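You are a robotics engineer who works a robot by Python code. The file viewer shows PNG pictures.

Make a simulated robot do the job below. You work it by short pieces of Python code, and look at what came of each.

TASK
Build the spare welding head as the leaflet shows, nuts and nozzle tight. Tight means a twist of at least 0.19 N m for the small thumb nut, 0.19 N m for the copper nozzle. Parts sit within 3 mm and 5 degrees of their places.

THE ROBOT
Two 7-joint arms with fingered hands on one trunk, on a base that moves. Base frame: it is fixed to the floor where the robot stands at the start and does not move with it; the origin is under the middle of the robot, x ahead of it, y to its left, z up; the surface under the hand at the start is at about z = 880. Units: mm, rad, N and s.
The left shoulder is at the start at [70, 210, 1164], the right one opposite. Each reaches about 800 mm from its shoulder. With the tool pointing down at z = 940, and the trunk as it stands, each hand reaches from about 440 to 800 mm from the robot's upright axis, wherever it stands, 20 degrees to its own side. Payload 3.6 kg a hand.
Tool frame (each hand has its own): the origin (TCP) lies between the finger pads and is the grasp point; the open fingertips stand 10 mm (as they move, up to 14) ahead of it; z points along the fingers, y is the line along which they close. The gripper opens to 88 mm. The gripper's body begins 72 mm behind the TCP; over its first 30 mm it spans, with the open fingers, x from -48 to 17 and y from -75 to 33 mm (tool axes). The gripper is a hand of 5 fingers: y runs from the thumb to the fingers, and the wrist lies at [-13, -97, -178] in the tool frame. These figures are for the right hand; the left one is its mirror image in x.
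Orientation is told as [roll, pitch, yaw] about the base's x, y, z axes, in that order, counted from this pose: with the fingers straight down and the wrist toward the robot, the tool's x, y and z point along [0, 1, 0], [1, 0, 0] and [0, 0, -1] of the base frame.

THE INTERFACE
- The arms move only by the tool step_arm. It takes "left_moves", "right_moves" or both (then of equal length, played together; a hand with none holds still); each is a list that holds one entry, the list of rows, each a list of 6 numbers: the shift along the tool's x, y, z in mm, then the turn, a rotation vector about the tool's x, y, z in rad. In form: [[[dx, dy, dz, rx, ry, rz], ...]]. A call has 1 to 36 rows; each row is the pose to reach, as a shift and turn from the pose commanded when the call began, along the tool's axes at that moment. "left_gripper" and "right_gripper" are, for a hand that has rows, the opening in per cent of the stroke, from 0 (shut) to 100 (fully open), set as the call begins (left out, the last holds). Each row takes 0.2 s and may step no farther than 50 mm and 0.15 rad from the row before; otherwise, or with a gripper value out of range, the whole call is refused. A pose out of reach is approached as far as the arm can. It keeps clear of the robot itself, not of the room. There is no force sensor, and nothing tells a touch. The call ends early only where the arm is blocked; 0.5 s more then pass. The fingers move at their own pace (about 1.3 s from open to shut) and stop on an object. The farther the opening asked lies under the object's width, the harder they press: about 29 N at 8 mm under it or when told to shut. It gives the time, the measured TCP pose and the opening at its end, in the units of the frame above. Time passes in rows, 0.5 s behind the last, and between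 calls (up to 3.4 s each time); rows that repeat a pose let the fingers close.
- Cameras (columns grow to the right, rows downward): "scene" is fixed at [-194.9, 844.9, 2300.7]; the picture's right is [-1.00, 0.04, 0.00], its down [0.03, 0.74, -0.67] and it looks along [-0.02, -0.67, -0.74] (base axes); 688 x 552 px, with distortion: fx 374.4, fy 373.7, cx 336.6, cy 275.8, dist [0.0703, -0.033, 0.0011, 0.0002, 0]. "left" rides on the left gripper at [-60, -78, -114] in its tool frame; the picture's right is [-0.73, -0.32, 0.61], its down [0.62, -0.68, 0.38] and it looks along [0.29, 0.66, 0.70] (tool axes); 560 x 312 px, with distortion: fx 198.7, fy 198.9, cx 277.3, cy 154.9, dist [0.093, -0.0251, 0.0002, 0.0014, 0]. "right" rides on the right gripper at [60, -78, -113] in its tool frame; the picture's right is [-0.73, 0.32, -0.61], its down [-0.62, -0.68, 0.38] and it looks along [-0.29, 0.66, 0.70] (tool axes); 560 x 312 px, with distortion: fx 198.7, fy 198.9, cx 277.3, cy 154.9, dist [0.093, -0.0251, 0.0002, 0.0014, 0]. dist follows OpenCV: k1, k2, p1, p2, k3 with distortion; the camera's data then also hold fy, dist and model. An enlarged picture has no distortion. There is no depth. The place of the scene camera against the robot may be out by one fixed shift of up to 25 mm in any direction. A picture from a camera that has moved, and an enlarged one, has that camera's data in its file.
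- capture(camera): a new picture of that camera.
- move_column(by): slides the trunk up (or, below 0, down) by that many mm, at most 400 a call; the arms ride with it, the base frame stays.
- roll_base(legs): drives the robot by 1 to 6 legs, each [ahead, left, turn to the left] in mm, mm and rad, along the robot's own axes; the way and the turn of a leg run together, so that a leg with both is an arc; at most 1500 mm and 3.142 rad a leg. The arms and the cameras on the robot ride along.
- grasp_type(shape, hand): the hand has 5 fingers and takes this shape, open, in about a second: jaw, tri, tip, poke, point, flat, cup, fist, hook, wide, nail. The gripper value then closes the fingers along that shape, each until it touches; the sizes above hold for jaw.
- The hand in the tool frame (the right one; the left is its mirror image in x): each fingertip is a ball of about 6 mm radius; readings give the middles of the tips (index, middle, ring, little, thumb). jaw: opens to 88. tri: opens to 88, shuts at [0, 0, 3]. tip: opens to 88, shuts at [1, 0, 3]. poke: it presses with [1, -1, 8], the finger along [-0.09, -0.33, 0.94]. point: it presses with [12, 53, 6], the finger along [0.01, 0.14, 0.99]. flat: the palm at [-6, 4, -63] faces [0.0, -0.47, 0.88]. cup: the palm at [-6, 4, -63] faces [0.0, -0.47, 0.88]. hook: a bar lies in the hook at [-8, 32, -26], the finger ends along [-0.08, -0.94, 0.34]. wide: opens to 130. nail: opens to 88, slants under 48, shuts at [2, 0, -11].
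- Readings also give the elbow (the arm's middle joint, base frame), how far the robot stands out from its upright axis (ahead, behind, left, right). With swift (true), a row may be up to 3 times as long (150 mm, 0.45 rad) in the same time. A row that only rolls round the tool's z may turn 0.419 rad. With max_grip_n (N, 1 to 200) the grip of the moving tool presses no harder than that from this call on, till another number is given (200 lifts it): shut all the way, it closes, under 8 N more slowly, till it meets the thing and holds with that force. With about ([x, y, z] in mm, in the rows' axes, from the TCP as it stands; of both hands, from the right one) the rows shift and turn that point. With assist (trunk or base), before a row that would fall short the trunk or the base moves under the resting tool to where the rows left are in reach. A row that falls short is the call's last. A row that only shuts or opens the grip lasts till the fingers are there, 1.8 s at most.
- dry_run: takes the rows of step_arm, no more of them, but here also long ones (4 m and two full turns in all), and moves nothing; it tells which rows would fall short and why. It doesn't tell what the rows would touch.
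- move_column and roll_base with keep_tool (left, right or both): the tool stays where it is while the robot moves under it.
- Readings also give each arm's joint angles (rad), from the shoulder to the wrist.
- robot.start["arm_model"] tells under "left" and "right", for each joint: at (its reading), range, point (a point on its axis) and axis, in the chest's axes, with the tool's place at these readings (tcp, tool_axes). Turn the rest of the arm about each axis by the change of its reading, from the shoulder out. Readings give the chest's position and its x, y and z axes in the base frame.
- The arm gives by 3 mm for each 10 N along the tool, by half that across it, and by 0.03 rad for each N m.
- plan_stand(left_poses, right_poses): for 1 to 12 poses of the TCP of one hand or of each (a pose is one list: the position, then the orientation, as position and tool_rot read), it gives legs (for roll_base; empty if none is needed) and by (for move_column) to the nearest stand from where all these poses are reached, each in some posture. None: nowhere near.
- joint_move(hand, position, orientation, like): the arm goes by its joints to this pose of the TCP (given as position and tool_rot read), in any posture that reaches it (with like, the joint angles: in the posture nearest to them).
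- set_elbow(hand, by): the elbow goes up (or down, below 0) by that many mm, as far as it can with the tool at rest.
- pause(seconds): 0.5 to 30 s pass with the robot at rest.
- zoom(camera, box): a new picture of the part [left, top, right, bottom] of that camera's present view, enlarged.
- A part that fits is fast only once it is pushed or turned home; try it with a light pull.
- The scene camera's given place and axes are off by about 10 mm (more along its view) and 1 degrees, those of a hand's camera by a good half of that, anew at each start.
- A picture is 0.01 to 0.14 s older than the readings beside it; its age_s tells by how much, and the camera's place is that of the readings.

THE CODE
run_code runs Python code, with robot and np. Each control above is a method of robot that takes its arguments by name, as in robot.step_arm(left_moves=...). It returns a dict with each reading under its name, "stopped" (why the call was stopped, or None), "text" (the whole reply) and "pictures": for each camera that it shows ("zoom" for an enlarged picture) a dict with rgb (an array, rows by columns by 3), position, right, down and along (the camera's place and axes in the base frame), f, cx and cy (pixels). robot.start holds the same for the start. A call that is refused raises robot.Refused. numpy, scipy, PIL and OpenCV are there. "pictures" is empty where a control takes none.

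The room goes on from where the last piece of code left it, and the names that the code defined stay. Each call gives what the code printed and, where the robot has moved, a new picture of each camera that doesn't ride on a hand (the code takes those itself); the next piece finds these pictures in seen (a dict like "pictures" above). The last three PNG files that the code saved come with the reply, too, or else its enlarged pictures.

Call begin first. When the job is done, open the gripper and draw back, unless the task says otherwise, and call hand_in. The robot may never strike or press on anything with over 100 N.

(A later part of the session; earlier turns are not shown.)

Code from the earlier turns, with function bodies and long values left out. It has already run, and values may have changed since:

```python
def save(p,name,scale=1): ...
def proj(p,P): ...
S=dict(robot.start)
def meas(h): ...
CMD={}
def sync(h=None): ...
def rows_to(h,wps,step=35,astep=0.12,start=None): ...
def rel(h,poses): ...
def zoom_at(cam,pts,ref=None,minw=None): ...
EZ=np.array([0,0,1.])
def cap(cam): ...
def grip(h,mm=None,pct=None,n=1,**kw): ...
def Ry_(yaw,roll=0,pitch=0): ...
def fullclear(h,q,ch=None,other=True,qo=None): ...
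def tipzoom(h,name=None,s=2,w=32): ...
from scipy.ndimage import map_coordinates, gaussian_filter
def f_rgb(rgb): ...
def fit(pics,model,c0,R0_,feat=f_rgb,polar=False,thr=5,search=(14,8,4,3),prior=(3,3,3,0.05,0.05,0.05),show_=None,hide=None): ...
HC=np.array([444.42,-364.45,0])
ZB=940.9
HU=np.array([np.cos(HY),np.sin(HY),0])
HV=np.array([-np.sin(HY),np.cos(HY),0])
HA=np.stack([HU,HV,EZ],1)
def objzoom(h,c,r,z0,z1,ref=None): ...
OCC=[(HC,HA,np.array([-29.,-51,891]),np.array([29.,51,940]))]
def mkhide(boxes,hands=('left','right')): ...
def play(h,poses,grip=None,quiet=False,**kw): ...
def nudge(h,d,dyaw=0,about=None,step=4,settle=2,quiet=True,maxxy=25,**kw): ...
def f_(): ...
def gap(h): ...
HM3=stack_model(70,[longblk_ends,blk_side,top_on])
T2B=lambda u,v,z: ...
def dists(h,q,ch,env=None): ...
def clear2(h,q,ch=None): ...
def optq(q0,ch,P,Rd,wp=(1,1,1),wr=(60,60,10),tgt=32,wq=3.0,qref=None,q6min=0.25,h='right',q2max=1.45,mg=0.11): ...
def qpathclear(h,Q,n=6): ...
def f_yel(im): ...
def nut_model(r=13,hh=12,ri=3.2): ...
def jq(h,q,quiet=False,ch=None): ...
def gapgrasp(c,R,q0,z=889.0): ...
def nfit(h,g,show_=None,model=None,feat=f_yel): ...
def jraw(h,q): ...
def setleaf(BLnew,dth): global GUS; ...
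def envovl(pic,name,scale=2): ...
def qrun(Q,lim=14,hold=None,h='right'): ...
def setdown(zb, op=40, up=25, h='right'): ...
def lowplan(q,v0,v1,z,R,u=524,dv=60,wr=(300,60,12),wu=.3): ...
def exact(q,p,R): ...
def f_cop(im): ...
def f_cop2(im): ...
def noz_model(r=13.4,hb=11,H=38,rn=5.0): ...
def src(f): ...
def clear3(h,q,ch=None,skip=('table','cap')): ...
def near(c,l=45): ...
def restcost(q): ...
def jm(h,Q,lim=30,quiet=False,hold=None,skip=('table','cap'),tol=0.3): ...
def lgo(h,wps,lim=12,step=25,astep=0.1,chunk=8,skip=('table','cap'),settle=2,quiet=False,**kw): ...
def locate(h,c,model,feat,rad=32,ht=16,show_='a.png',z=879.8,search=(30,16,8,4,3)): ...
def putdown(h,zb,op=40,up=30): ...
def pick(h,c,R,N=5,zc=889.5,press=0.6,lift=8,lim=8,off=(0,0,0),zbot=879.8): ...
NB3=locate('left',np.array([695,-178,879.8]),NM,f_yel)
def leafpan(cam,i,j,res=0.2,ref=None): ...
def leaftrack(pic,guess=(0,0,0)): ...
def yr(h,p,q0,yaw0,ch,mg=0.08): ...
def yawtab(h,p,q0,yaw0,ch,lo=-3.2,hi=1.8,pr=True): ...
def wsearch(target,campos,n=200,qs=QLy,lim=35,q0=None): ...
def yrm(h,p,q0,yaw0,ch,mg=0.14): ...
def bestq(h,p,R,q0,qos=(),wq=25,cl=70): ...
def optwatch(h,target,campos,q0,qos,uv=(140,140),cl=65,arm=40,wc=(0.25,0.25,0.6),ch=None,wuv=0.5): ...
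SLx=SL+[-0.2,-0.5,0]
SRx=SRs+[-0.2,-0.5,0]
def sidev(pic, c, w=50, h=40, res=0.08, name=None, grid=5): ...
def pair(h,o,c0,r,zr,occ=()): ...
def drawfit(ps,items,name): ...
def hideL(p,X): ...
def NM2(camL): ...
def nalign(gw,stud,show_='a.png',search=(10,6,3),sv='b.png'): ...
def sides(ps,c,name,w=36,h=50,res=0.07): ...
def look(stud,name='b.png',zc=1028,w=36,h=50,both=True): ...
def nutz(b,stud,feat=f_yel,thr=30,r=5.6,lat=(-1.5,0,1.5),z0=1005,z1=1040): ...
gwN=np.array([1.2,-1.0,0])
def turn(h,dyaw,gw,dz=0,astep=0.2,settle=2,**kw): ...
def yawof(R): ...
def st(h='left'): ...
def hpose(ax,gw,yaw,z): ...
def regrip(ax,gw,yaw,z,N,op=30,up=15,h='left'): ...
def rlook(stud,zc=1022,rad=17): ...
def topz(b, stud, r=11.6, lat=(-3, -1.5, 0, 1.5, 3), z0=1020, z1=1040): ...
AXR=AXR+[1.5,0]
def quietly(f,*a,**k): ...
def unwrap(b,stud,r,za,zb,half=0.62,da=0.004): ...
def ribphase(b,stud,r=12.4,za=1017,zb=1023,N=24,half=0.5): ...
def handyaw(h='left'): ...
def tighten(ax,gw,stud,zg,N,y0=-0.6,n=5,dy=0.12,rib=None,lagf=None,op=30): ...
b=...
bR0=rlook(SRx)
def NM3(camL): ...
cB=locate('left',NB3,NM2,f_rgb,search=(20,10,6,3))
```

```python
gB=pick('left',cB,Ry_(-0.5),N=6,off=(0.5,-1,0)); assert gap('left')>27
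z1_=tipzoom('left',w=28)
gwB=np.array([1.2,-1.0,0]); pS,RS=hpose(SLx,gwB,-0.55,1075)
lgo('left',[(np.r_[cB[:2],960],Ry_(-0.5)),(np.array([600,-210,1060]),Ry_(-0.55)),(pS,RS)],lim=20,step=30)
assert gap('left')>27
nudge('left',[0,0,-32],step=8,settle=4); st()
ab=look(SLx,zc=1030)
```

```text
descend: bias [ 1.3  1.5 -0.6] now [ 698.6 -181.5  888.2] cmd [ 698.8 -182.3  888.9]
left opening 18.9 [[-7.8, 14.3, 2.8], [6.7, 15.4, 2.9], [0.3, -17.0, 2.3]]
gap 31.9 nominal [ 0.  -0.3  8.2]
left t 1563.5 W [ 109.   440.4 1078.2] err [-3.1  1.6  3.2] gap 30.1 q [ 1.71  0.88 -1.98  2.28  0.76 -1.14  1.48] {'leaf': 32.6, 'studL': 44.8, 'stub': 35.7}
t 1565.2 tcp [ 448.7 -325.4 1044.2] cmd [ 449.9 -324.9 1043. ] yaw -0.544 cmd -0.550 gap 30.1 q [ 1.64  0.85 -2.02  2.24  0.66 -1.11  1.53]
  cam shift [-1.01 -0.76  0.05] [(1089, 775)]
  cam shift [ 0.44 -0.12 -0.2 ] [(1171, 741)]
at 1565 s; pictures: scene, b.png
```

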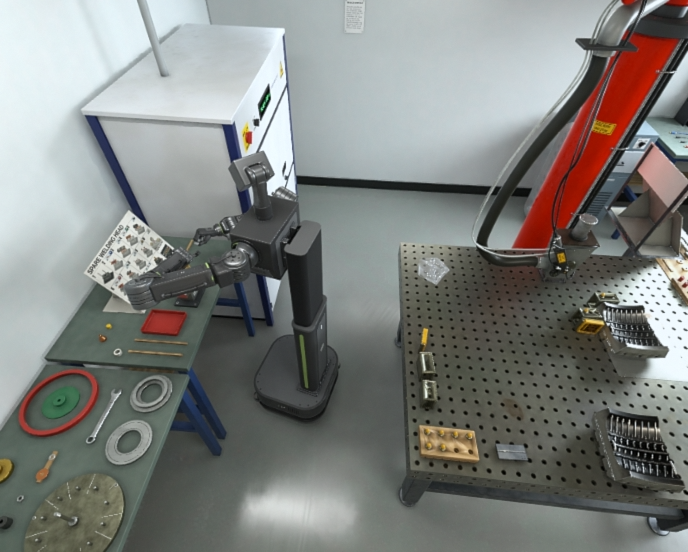

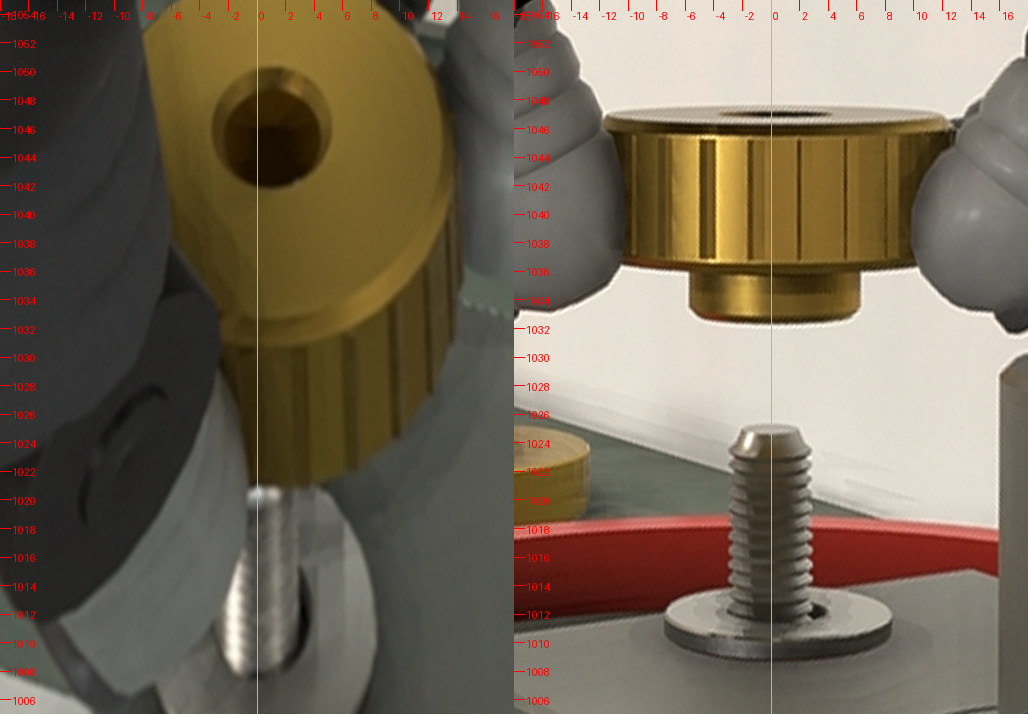

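```python
nudge('left',[0.2,0.8,-6.5],step=2,settle=3); st(); ab=look(SLx,zc=1028)
```

```text
t 1566.7 tcp [ 449.1 -326.7 1038.2] cmd [ 450.1 -324.1 1036.5] yaw -0.544 cmd -0.550 gap 30.1 q [ 1.62  0.85 -2.03  2.23  0.64 -1.1   1.53]
  cam shift [-0.42 -0.9  -0.91] [(1093, 758)]
  cam shift [ 0.47 -0.09 -0.22] [(1151, 718)]
at 1567 s; pictures: scene, b.png
```

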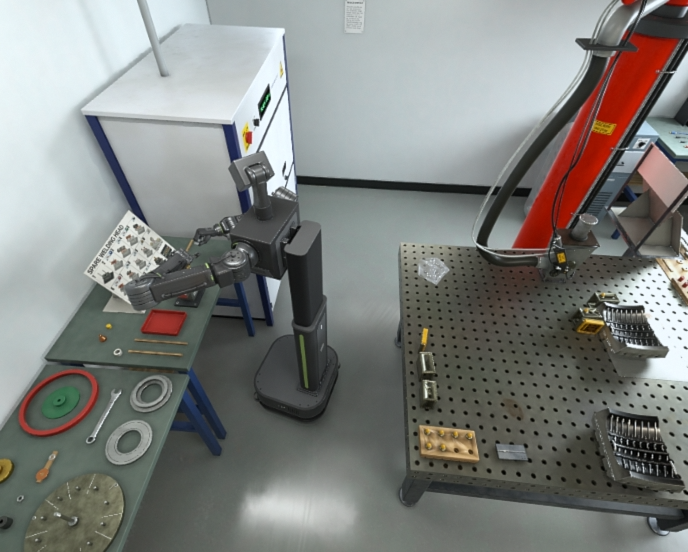

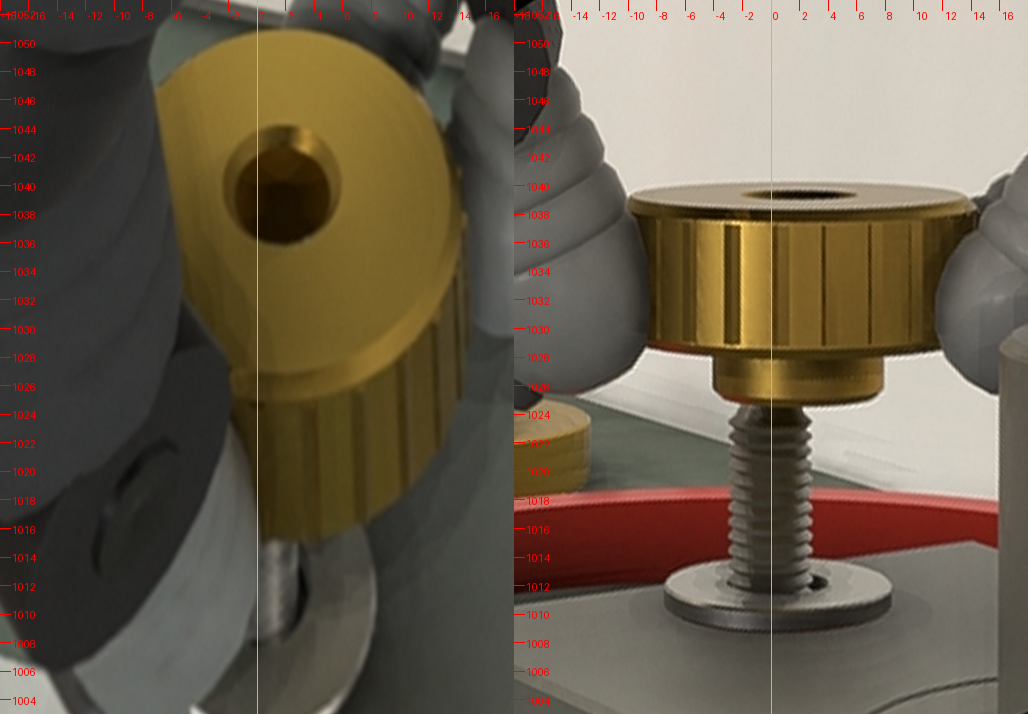

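```python
nudge('left',[-1.2,1.5,0.4],step=2,settle=3); st(); ab=look(SLx,zc=1028)
```

```text
t 1567.6 tcp [ 448.9 -324.  1037.4] cmd [ 448.9 -322.6 1036.9] yaw -0.544 cmd -0.550 gap 30.1 q [ 1.62  0.85 -2.03  2.24  0.63 -1.11  1.54]
  cam shift [ 0.13  0.46 -0.91] [(1093, 798)]
  cam shift [ 0.31 -0.07 -0.25] [(1141, 737)]
at 1568 s; pictures: scene, b.png
```

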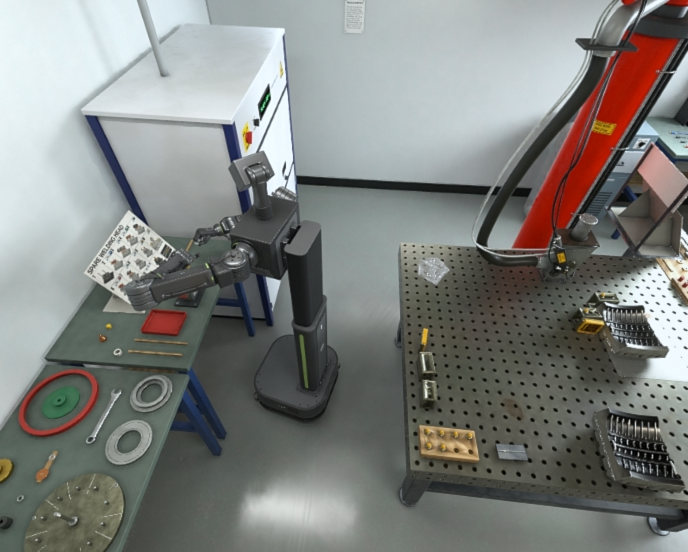

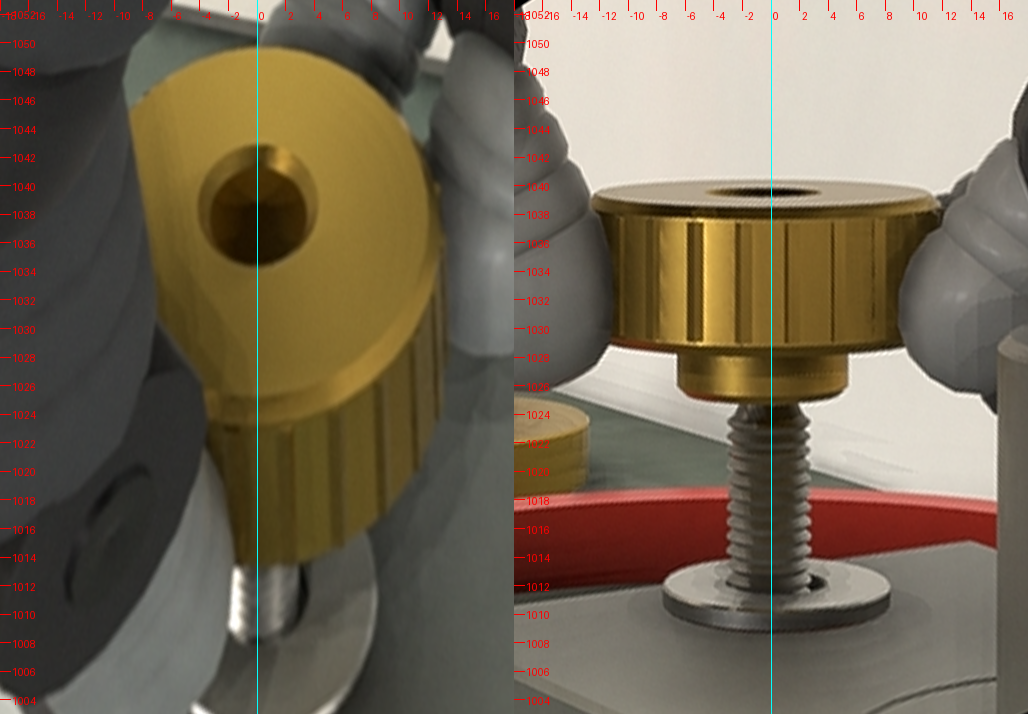

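```python
bs_=[]
for dz in (-3,-4,-3,-1.5):
    nudge('left',[0,0,dz],step=1,settle=2); b=rlook(SLx); bs_.append(b); tz=topz(b,SLx,z1=1044); print(tz,CMD['left'][0][2],gap('left'))
    if tz>CMD['left'][0][2]+5.0: print('held up'); break
sides(bs_[-3:],np.r_[SLx[:2],1024],'b.png',34,40); st()
```

```text
1037.36 1033.9 30.1
1032.76 1029.9 30.1
1029.24 1026.9 30.1
1029.2 1025.4 30.1
t 1572.0 tcp [ 447.5 -324.9 1026.4] cmd [ 448.9 -322.6 1025.4] yaw -0.544 cmd -0.550 gap 30.1 q [ 1.59  0.85 -2.03  2.22  0.6  -1.1   1.54]
at 1572 s; pictures: scene, b.png
```

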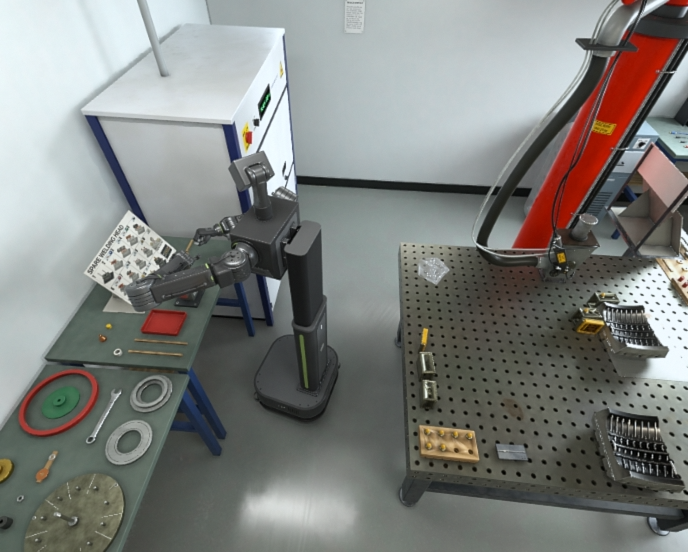

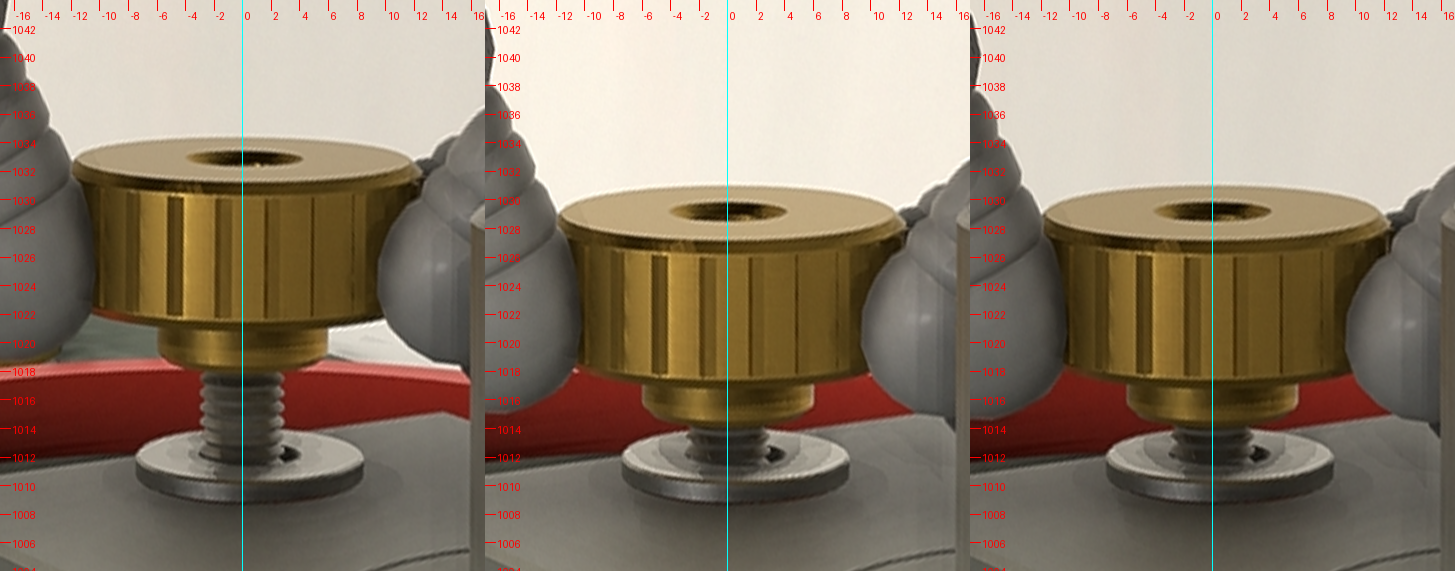

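```python
turn('left',-0.45,gwN); AXL=(CMD['left'][0]+CMD['left'][1]@gwN)[:2]+[0.7,0]; print(AXL,SLx)
zg=1029.3
quietly(regrip,AXL,gwN,-0.55,zg,10,27); b0=rlook(SLx); st(); print(topz(b0,SLx))
turn('left',-0.85,gwN); st(); z1_=objzoom('right',(SLx+HC)/2,40,1005,1050); F1=np.array(S['left_fingertips'])[[0,1,4]]; print(F1)
sides((b0,),np.r_[SLx[:2],1024],'b.png',40,40); save(z1_,'a.png',2)
```

```text
[ 449.41 -321.01] [ 449.71 -323.31    0.  ]
t 1580.5 tcp [ 447.3 -325.5 1030.9] cmd [ 449.6 -322.6 1029.3] yaw -0.551 cmd -0.550 gap 30.2 q [ 1.58  0.84 -2.04  2.22  0.59 -1.09  1.55]
1029.12
t 1582.4 tcp [ 446.  -321.6 1029.7] cmd [ 448.4 -322.2 1029.3] yaw -1.400 cmd -1.400 gap 29.4 q [ 1.71  0.92 -2.17  2.03  1.3  -0.46  0.19]
[[ -8.   11.8   2.5]
 [  7.7  15.7   2.3]
 [ -1.8 -15.7   2.1]]
at 1582 s; pictures: scene, b.png, a.png
```

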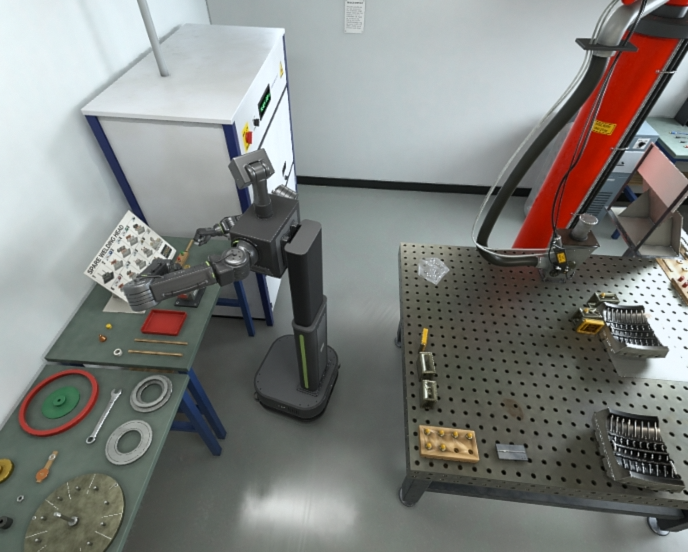

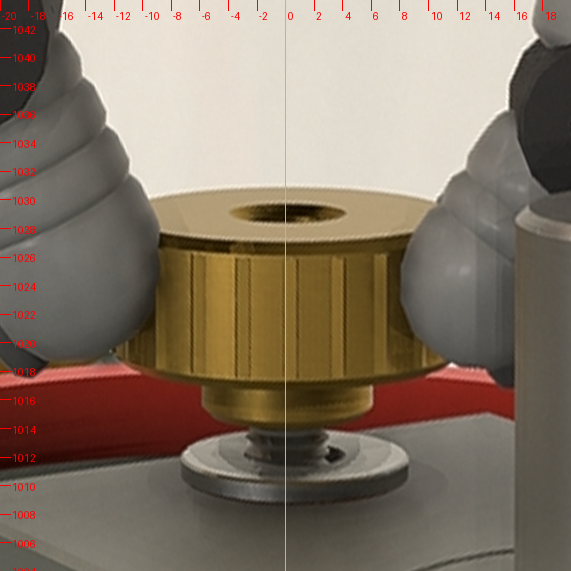

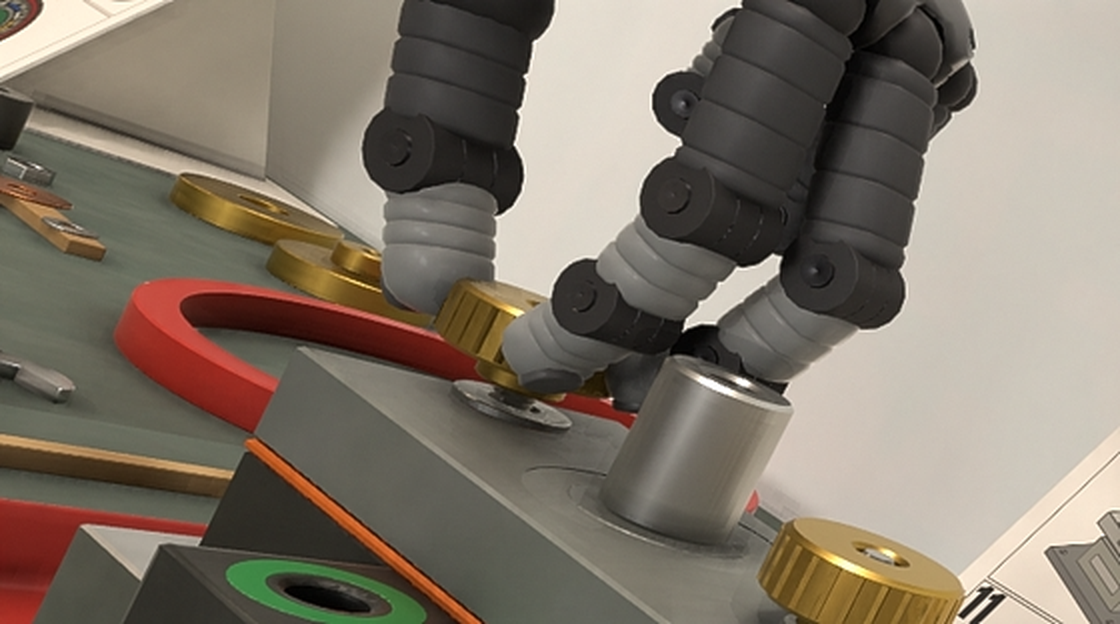

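```python
turn('left',-1.05,gwN); AXL=AXL+[1.5,0.8]; tprev=1029.12; bs_=[]
for i in range(11):
    zg-=0.28
    quietly(regrip,AXL,gwN,-0.55,zg,10,28); b=rlook(SLx); bs_.append(b); tz=topz(b,SLx); print(i,'top',tz,'d %.2f'%(tprev-tz),'gap',gap('left'),meas('left')[0],end=' | ')
    if tprev-tz<0.15 or tz<1026.1: break
    tprev=tz
    turn('left',-1.9,gwN,dz=-0.28); print('end gap',gap('left'),'lag %.3f'%(yawof(meas('left')[1])-yawof(CMD['left'][1])))
sides(bs_[-3:],np.r_[SLx[:2],1022],'b.png',34,40); st()
```

```text
0 top 1028.84 d 0.28 gap 29.6 [ 450.6 -323.2 1029.4] | end gap 22.2 lag 0.004
1 top 1028.72 d 0.12 gap 30.5 [ 450.3 -323.1 1029.3] | t 1604.5 tcp [ 450.3 -323.1 1029.3] cmd [ 451.1 -321.8 1028.7] yaw -0.547 cmd -0.550 gap 30.5 q [ 1.49  0.88 -1.93  2.21  0.58 -1.12  1.48]
at 1605 s; pictures: scene, b.png
```

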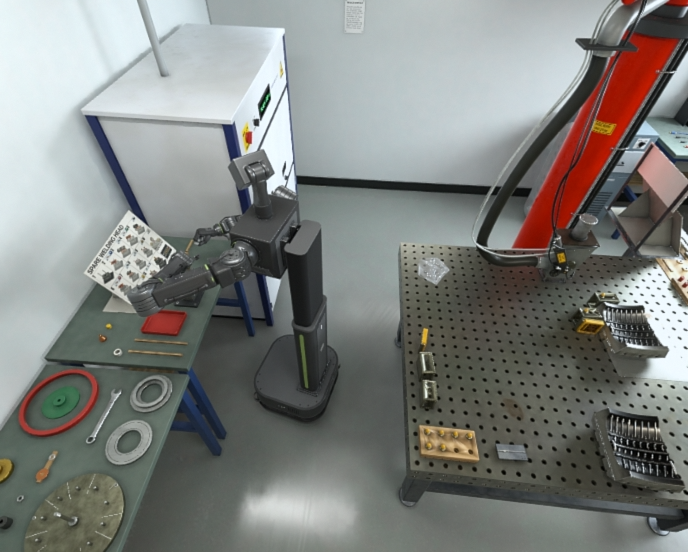

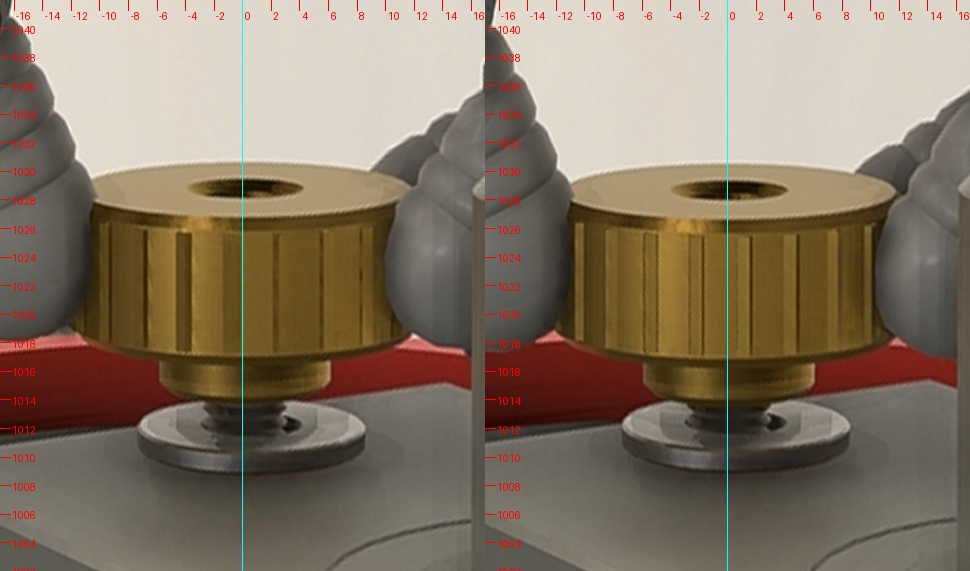

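```python
def cycle(ax,gw,z,N,y0,y1,op=28,up=8):
    quietly(regrip,ax,gw,y0,z,N,op,up); turn('left',y1-y0,gw,dz=(y1-y0)/(2*np.pi),settle=1)
turn('left',-0.5,gwN); tprev=1028.72
grip('left',28,n=2,max_grip_n=200)
ps_=[hpose(AXL,gwN,y_,zg+8) for y_ in np.arange(-1.05,0.06,0.1)]
print(robot.dry_run(left_moves=[rel('left',ps_)])['text'][:600])
```

```text
left opening 26.1 [[-6.5, 19.5, 3.8], [7.0, 20.9, 3.9], [-0.1, -21.1, 2.9]]
every row is in reach
left fingertips at the last pose, as now bent (base frame): [[472.0, -329.0, 1033.0], [471.0, -315.0, 1033.0], [444.0, -302.0, 1085.0], [443.0, -292.0, 1091.0], [430.0, -324.0, 1034.0]]
at 1608 s; pictures: scene
```

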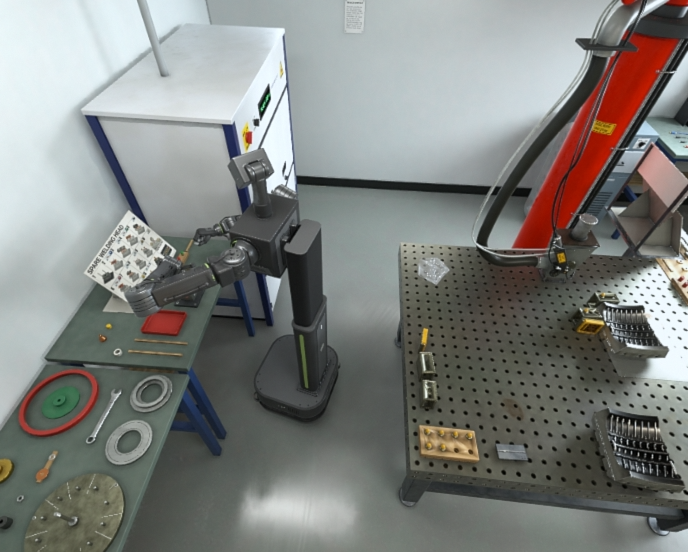

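```python
bs_=[]
for i in range(3):
    zg-=0.17
    quietly(regrip,AXL,gwN,0.0,zg,10,28,8); b=rlook(SLx); bs_.append(b); tz=topz(b,SLx); st(); print(i,'top',tz,'d %.2f'%(tprev-tz),np.array(S['left_fingertips'])[[0,1,4]].tolist(),{k:round(v) for k,v in fullclear('left',S['left_joint angles']).items() if k in('arm','torso','headcam')}); tprev=tz
    turn('left',-1.05,gwN,dz=-0.17,settle=1); print('end gap',gap('left'),meas('left')[0])
sides(bs_[-3:],np.r_[SLx[:2],1022],'b.png',34,40)
```

```text
t 1613.2 tcp [ 450.  -322.7 1029.7] cmd [ 451.9 -321.4 1028.6] yaw -0.002 cmd 0.000 gap 30.4 q [ 1.76  0.56 -2.24  2.16  0.78 -1.35  2.21]
0 top 1028.52 d 0.20 [[-7.8, 12.3, 2.8], [7.2, 14.2, 3.9], [-0.5, -17.2, 3.4]] {'arm': 120, 'torso': 148, 'headcam': 219}
end gap 30.1 [ 449.9 -323.  1029.7]
t 1622.7 tcp [ 451.5 -323.9 1029.7] cmd [ 451.9 -321.4 1028.4] yaw 0.003 cmd 0.000 gap 30.2 q [ 1.78  0.56 -2.24  2.17  0.78 -1.35  2.22]
1 top 1028.36 d 0.16 [[-7.1, 11.2, 3.8], [6.5, 13.5, 3.9], [0.4, -17.9, 2.0]] {'arm': 118, 'torso': 148, 'headcam': 219}
end gap 30.9 [ 449.6 -325.8 1029.8]
t 1632.0 tcp [ 451.  -322.  1029.6] cmd [ 451.9 -321.4 1028.2] yaw -0.003 cmd 0.000 gap 31.4 q [ 1.78  0.56 -2.24  2.17  0.78 -1.36  2.22]
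2 top 1028.2 d 0.16 [[-7.0, 13.4, 2.7], [8.6, 14.7, 2.8], [-1.5, -17.4, 2.0]] {'arm': 120, 'torso': 146, 'headcam': 219}
end gap 31.2 [ 449.7 -322.8 1029. ]
at 1634 s; pictures: scene, b.png
```

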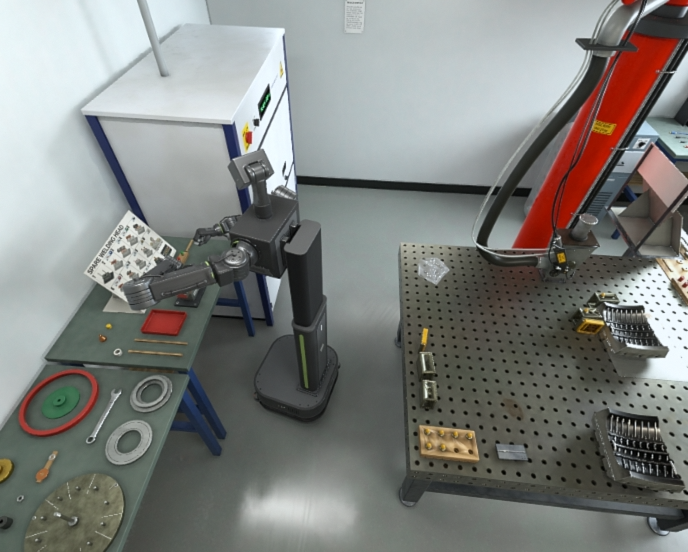

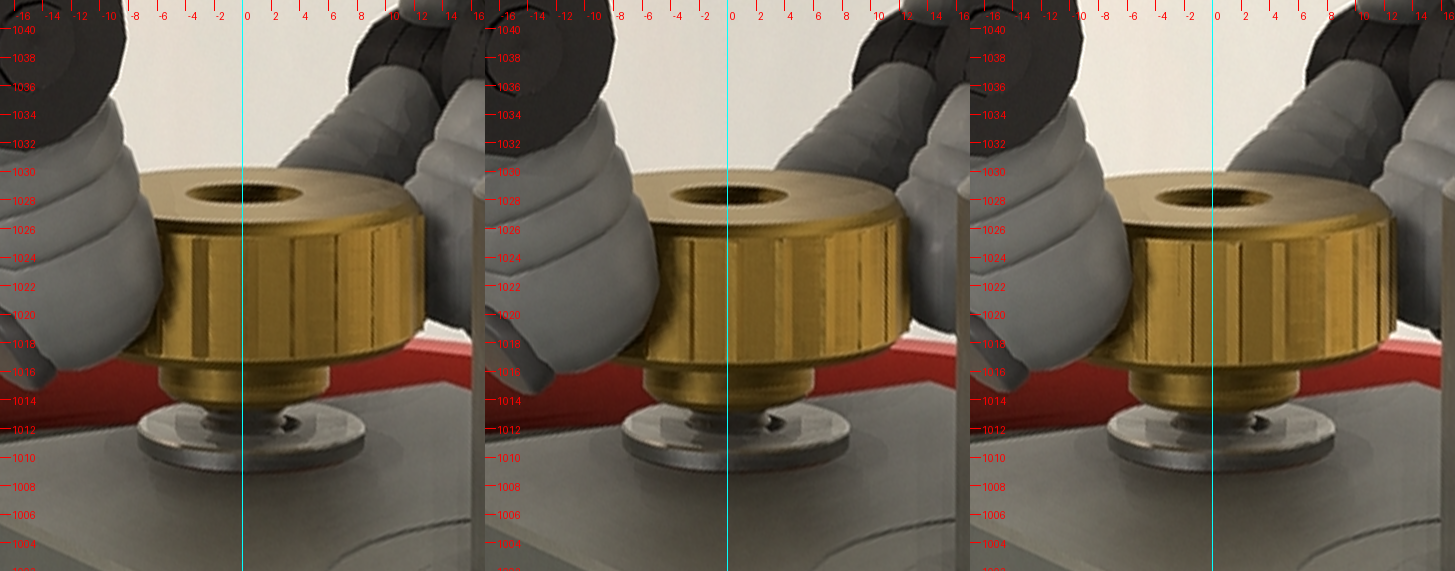

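```python
bs_=[]; slow=0
for i in range(22):
    zg=max(zg-0.17,1025.2)
    quietly(regrip,AXL,gwN,0.0,zg,10,28,8); b=rlook(SLx); bs_.append(b); tz=topz(b,SLx); d_=tprev-tz; tprev=tz; print(i,'top',tz,'d %.2f'%d_,end=' ')
    slow=slow+1 if d_<0.09 else 0
    if slow>=2 or tz<1025.15: break
    turn('left',-1.03,gwN,dz=-0.17,settle=1); print('end gap',gap('left'),'lag %.3f'%(yawof(meas('left')[1])-yawof(CMD['left'][1])))
sides(bs_[-3:],np.r_[SLx[:2],1022],'b.png',34,40); st()
```

```text
0 top 1028.08 d 0.12 end gap 29.8 lag -0.001
1 top 1027.8 d 0.28 end gap 31.2 lag -0.001
2 top 1027.64 d 0.16 end gap 30.3 lag 0.002
3 top 1027.6 d 0.04 end gap 31.1 lag -0.001
4 top 1027.36 d 0.24 end gap 30.0 lag 0.004
5 top 1027.2 d 0.16 end gap 30.6 lag 0.001
6 top 1027.04 d 0.16 end gap 29.6 lag 0.003
7 top 1026.88 d 0.16 end gap 28.8 lag 0.002
8 top 1026.68 d 0.20 end gap 30.0 lag 0.008
9 top 1026.64 d 0.04 end gap 26.8 lag 0.001
10 top 1026.4 d 0.24 end gap 25.5 lag 0.000
11 top 1026.32 d 0.08 end gap 21.1 lag 0.002
12 top 1026.16 d 0.16 end gap 22.0 lag 0.003
13 top 1026.08 d 0.08 end gap 20.1 lag -0.004
14 top 1025.92 d 0.16 end gap 22.8 lag -0.001
15 top 1025.8 d 0.12 end gap 29.2 lag 0.001
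16 top 1025.72 d 0.08 end gap 29.7 lag 0.002
17 top 1025.64 d 0.08 t 1799.2 tcp [ 450.6 -322.1 1024. ] cmd [ 451.9 -321.4 1025.2] yaw 0.003 cmd 0.000 gap 25.9 q [ 1.73  0.57 -2.23  2.15  0.76 -1.36  2.21]
at 1799 s; pictures: scene, b.png
```

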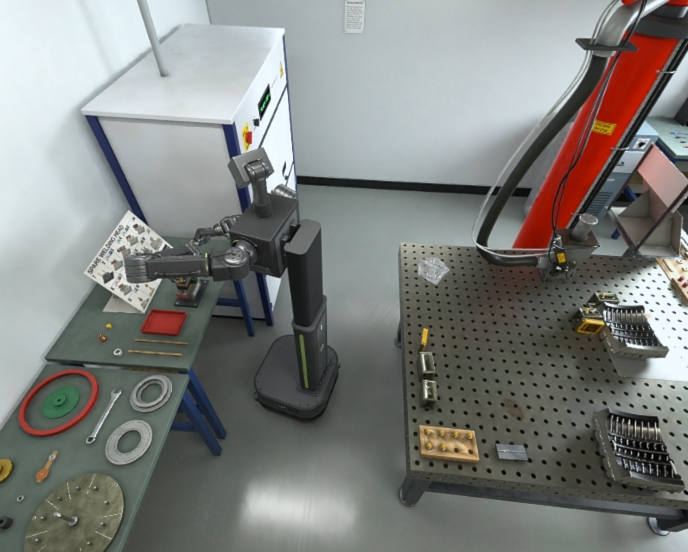

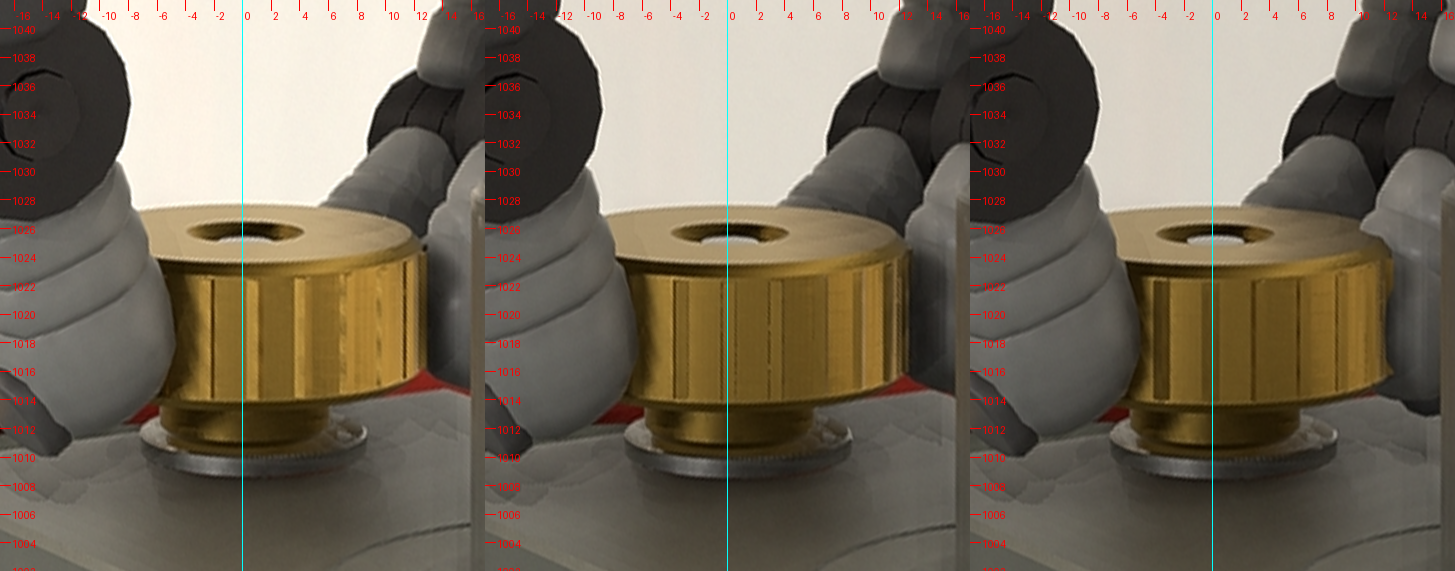

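```python
def unwrap(b,stud,r,za,zb,half=0.62,da=0.004,off=0.0):
    c=np.r_[stud[:2],0]; d=b['position']-c; a0=np.arctan2(d[1],d[0])+off; A_=a0+np.arange(-half,half,da); Z=np.linspace(zb,za,30)
    X=np.stack([c[0]+r*np.cos(A_)[None]+0*Z[:,None],c[1]+r*np.sin(A_)[None]+0*Z[:,None],Z[:,None]+0*A_[None]],-1); uv=proj(b,X.reshape(-1,3)); rgb=np.asarray(b['rgb']).astype(float)
    return A_,np.stack([map_coordinates(rgb[...,k],[uv[:,1],uv[:,0]],order=1).reshape(len(Z),-1) for k in range(3)],-1)
def ribphase(b,stud,r=12.4,za=1017,zb=1023,N=24,half=0.5,off=0.0):
    A_,im=unwrap(b,stud,r,za,zb,half,off=off); v=np.log(im.sum(2).mean(0)+10); g=np.abs(np.gradient(gaussian_filter(v,1))); g=np.minimum(g,np.percentile(g,92)); g-=g.mean(); w=np.hanning(len(g))
    z=(g*w*np.exp(-1j*N*A_)).sum(); return -np.angle(z)/N
ribL=lambda b:ribphase(b,SLx,half=0.42,off=0.1)
for k in range(4):
    a_,b=tighten(AXL,gwN,SLx,1025.3,20,y0=0.0,n=6,rib=ribL,op=28); print('top',topz(b,SLx),np.array(S['left_fingertips'])[[0,1,4]].tolist())
    if a_<0.05: break
sides((b,),np.r_[SLx[:2],1022],'b.png',44,40)
```

```text
N 20 adv [0.034 0.134 0.143 0.119 0.11  0.11 ] sum 0.65 lag [0.001 0.006 0.004 0.007 0.009 0.009 0.011] gap 27.8 t 1809.7
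top 1025.6 [[-7.6, 11.7, 2.2], [7.3, 12.9, 3.5], [-0.4, -15.5, 2.2]]
N 20 adv [0.005 0.019 0.106 0.202 0.14  0.157] sum 0.63 lag [-0.     0.001  0.006  0.006  0.007  0.011  0.008] gap 24.1 t 1821.2
top 1025.48 [[-6.4, 9.6, 2.2], [9.5, 10.7, 3.1], [3.2, -14.0, 1.9]]
N 20 adv [-0.001  0.02   0.101 -0.008  0.097  0.072] sum 0.28 lag [-0.003  0.002  0.006  0.009  0.007  0.009  0.003] gap 23.2 t 1832.9
top 1025.44 [[-8.4, 10.3, 3.5], [7.9, 11.5, 3.2], [1.4, -12.3, 1.3]]
N 20 adv [ 0.002  0.015  0.036  0.114  0.143 -0.002] sum 0.31 lag [-0.001  0.004  0.011  0.008  0.008  0.008  0.009] gap 4.3 t 1844.8
top 1024.96 [[-6.7, 9.8, 2.6], [12.5, 5.8, 1.3], [10.9, 3.5, -3.1]]
at 1845 s; pictures: scene, b.png
```

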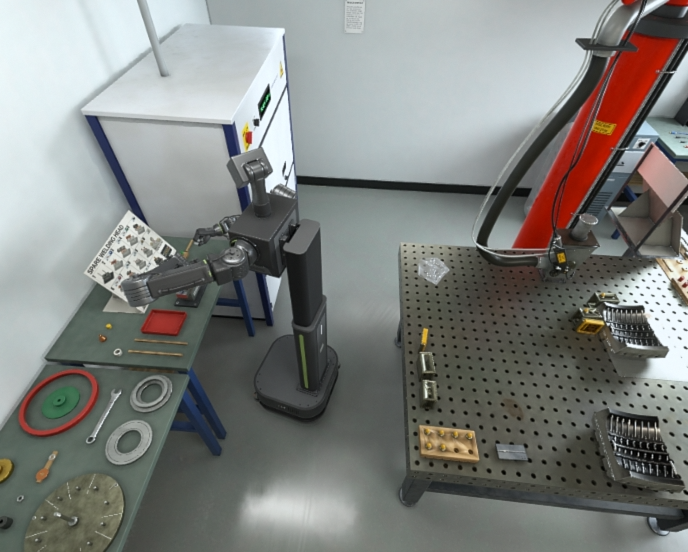

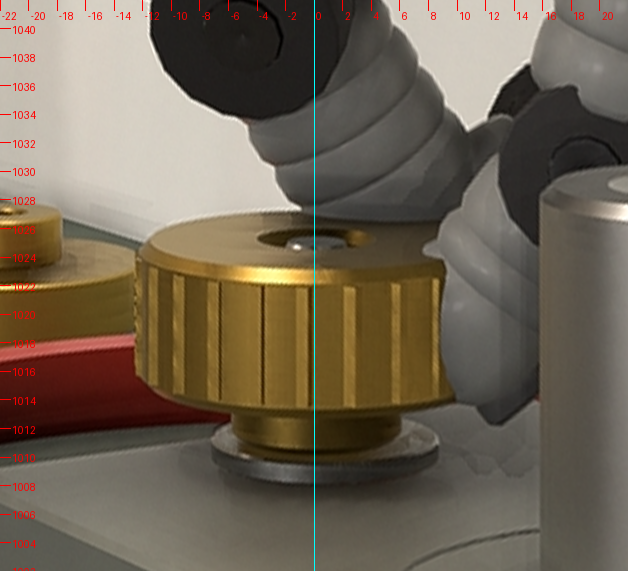

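```python
for k in range(5):
    a_,b=tighten(AXL,gwN,SLx,1025.0,26,y0=-0.1,n=4,rib=ribL,op=28); print('top',topz(b,SLx),np.array(S['left_fingertips'])[[0,1,4]].tolist(),meas('left')[0])
    if a_<0.03: break
sides((b,),np.r_[SLx[:2],1022],'b.png',44,40)
```

```text
N 26 adv [ 0.001  0.003 -0.016 -0.016] sum -0.03 lag [-0.001  0.003  0.006 -0.005 -0.001] gap 20.1 t 1856.2
top 1025.44 [[-4.4, 7.6, 1.7], [2.7, 14.0, 3.8], [-1.8, -9.3, 0.8]] [ 446.6 -328.6 1024.2]
at 1856 s; pictures: scene, b.png
```

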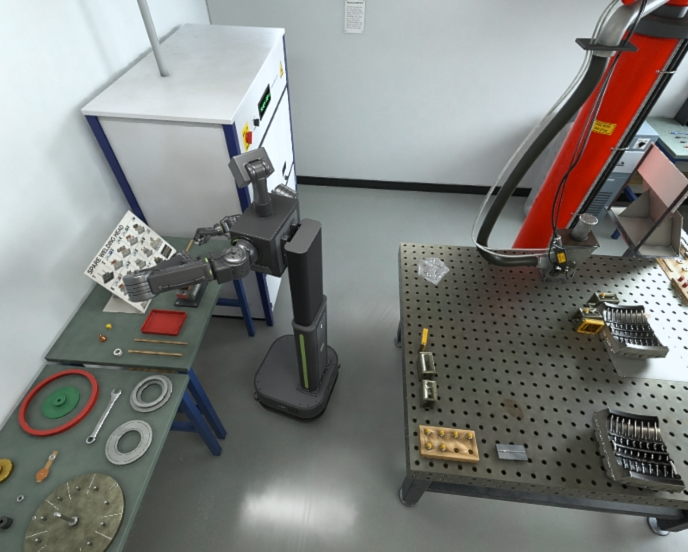

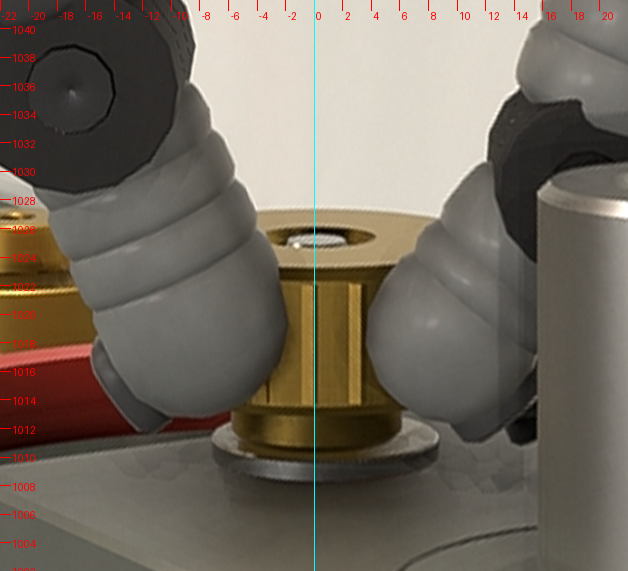

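```python
def intool_nut(zb,stud,model=NM2,feat=f_rgb,r=17,ht=16,show_=None):
    ro=cap('left'); tt,Rt=ro['tcp']; B=zoom_at('left',[HC+HU*a+HV*b+EZ*c for a in(-46,26) for b in(-70,70) for c in(960,1010)],ro)
    c,R,info=fit([B],HM3,HC+[0,0,ZB],HA,search=(10,6,3,2),prior=(1.5,1.5,1.5,1e-4,1e-4,1e-4),hide=mkhide(OCC)); dh=HC+[0,0,ZB]-c
    return Rt.T@(np.r_[stud[:2],zb]-(tt+dh)),tt+dh
def cgrip(ax,gw,stud,y0,ztrue,N,op=30,want=(0.3,-0.8),up=12):
    grip('left',op,n=2,max_grip_n=200); p,R=CMD['left']; ya=yawof(R); z=ztrue+0.5
    ps=rows_to('left',[(np.r_[p[:2],max(z,p[2])+up],R)],8,0.1); n=max(1,int(np.ceil(abs(y0-ya)/0.14)))
    ps+=[hpose(ax,gw,ya+(y0-ya)*i/n,z+up) for i in range(1,n+1)]; ps+=[ps[-1]]*2+[hpose(ax,gw,y0,z+up*k) for k in (0.6,0.25,0,0,0)]
    play('left',ps,quiet=True)
    for i in range(3):
        g,tt=intool_nut(1020,stud); e=CMD['left'][1]@np.r_[g[:2]-want,0]; e[2]=ztrue-tt[2]
        if np.linalg.norm(e[:2])<0.6 and abs(e[2])<0.7: break
        nudge('left',e*0.9,step=2,settle=2)
    grip('left',pct=0,n=3,max_grip_n=N); return g,tt
def tight2(ax,gw,stud,ztrue,N,y0=-0.5,n=4,dy=0.12,rib=None,want=(0.3,-0.8),op=30,per=2*np.pi/24,zc=1022):
    g,tt=quietly(cgrip,ax,gw,stud,y0,ztrue,N,op,want); b=rlook(stud,zc); ph=rib(b); adv=[]; lag=[handyaw()]; gs=[gap('left')]; off=[]
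    for i in range(n):
        turn('left',-dy,np.array(want),settle=2); b=rlook(stud,zc); p2=rib(b); d=((ph-p2)+0.05)%per-0.05; ph=p2; adv.append(d); lag.append(handyaw()); gs.append(gap('left'))
        off.append((CMD['left'][1].T@(meas('left')[0]-CMD['left'][0]))[0])
        if gs[-1]<gs[0]-6: break
    print('N',N,'g',g[:2].round(1),'z %.1f'%tt[2],'adv',np.round(adv,3),'sum %.2f'%sum(adv),'lag',np.round(lag,4),'gaps',gs,'xoff',np.round(off,1)); return sum(adv),b,max(lag)
ribL2=lambda b:ribphase(b,SLx,half=0.42,off=-0.05)
for k in range(3):
    a_,b,l_=tight2(AXL,gwN,SLx,1023.3,22,rib=ribL2); print('top',topz(b,SLx),np.array(S['left_fingertips'])[[0,1,4]].tolist())
sides((b,),np.r_[SLx[:2],1022],'b.png',44,40)
```

```text
N 22 g [2.3 1.1] z 1024.1 adv [ 0.008  0.025  0.002 -0.004] sum 0.03 lag [-0.001  0.006  0.004  0.007  0.012] gaps [29.4, 28.9, 28.2, 28.4, 27.0] xoff [-1.1 -0.5 -4.  -4.7]
top 1025.4 [[-9.5, 9.2, 2.2], [7.8, 11.2, 2.0], [-2.9, -16.8, 1.9]]
N 22 g [-0.2  0.8] z 1024.6 adv [ 0.003 -0.001 -0.     0.007] sum 0.01 lag [0.001 0.006 0.005 0.005 0.009] gaps [28.8, 27.1, 26.9, 27.5, 26.4] xoff [-1.8 -1.6 -2.5 -4. ]
top 1025.44 [[-8.3, 10.4, 3.5], [9.7, 11.6, 2.7], [-2.9, -15.4, 2.4]]
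N 22 g [-1.4 -1.7] z 1022.5 adv [ 0.002  0.002 -0.     0.097] sum 0.10 lag [0.003 0.008 0.004 0.001 0.001] gaps [27.9, 27.9, 28.5, 28.8, 23.8] xoff [-0.3 -4.4 -3.5 -7.2]
top 1025.6 [[-7.3, 4.8, 2.0], [8.6, 12.6, 4.4], [-0.1, -15.1, 1.6]]
at 1895 s; pictures: scene, b.png
```

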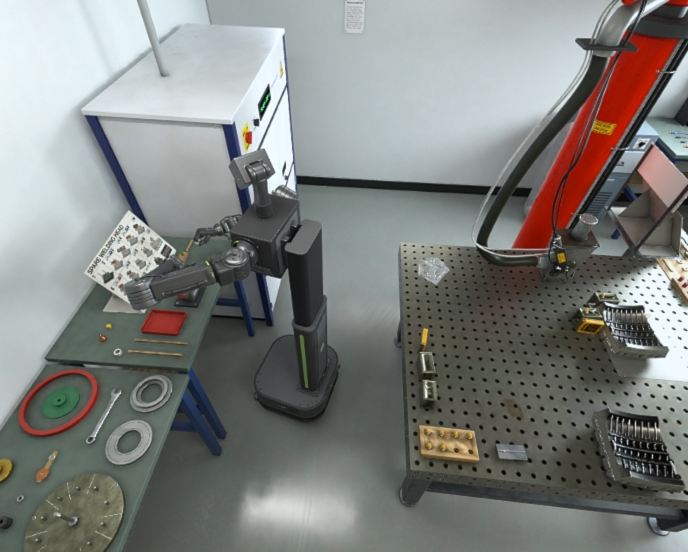

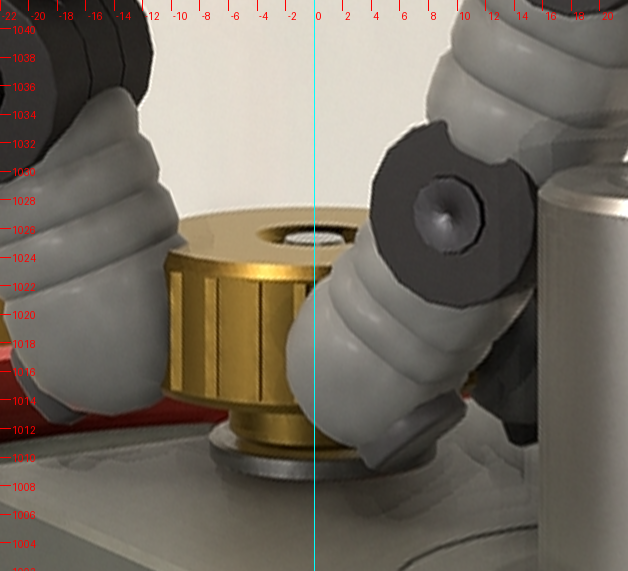

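```python
g,tt=quietly(cgrip,AXL,gwN,SLx,-0.6,1023.8,12)
def probe(lbl):
    g,tt=intool_nut(1020,SLx); e=CMD['left'][1].T@(tt-CMD['left'][0]); print(lbl,'true-cmd (tool)',e.round(1),'nut in tool',g[:2].round(1),'lag %.4f'%handyaw(),'read %.4f'%(yawof(meas('left')[1])-yawof(CMD['left'][1])),np.array(S['left_fingertips'])[[0,1,4],:2].tolist())
probe('0'); Rg_=CMD['left'][1]
for d_ in ([3,0],[-3,0],[-3,0],[3,0],[0,3],[0,-6],[0,3]):
    nudge('left',Rg_@np.r_[d_,0.],step=1.5,settle=3); probe(str(d_))
```

```text
0 true-cmd (tool) [-1.4 -0.8 -0.4] nut in tool [-0.6 -0.9] lag 0.0007 read -0.0030 [[-8.2, 13.4], [7.7, 13.8], [-0.2, -17.0]]
[3, 0] true-cmd (tool) [-3.9 -0.6 -0.6] nut in tool [-1.1 -1. ] lag 0.0010 read -0.0030 [[-8.2, 13.4], [6.9, 13.1], [-0.5, -17.9]]
[-3, 0] true-cmd (tool) [-1.4 -0.7 -0.5] nut in tool [-0.6 -1. ] lag 0.0001 read -0.0030 [[-8.2, 13.4], [6.9, 13.1], [0.5, -17.1]]
[-3, 0] true-cmd (tool) [ 0.3 -1.3 -0.7] nut in tool [ 0.7 -0.4] lag 0.0036 read -0.0010 [[-6.7, 13.2], [6.9, 13.1], [0.5, -17.1]]
[3, 0] true-cmd (tool) [-1.4 -1.7 -0.8] nut in tool [-0.6  0.1] lag 0.0036 read -0.0030 [[-6.7, 13.2], [6.9, 13.1], [0.5, -17.1]]
[0, 3] true-cmd (tool) [-1.2 -1.5 -0.9] nut in tool [-0.8 -3.2] lag -0.0012 read -0.0050 [[-7.5, 12.6], [7.7, 12.0], [0.2, -18.7]]
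[0, -6] true-cmd (tool) [-2.4  1.3 -0. ] nut in tool [0.3 0. ] lag 0.0038 read -0.0010 [[-8.2, 14.8], [8.7, 14.2], [-0.2, -16.2]]
[0, 3] true-cmd (tool) [-3.  -1.6 -0.6] nut in tool [ 1. -0.] lag 0.0035 read -0.0010 [[-7.4, 13.4], [8.7, 14.2], [-0.2, -16.2]]
at 1912 s; pictures: scene, 3180_zoom.png, 3183_zoom.png, 3185_zoom.png
```

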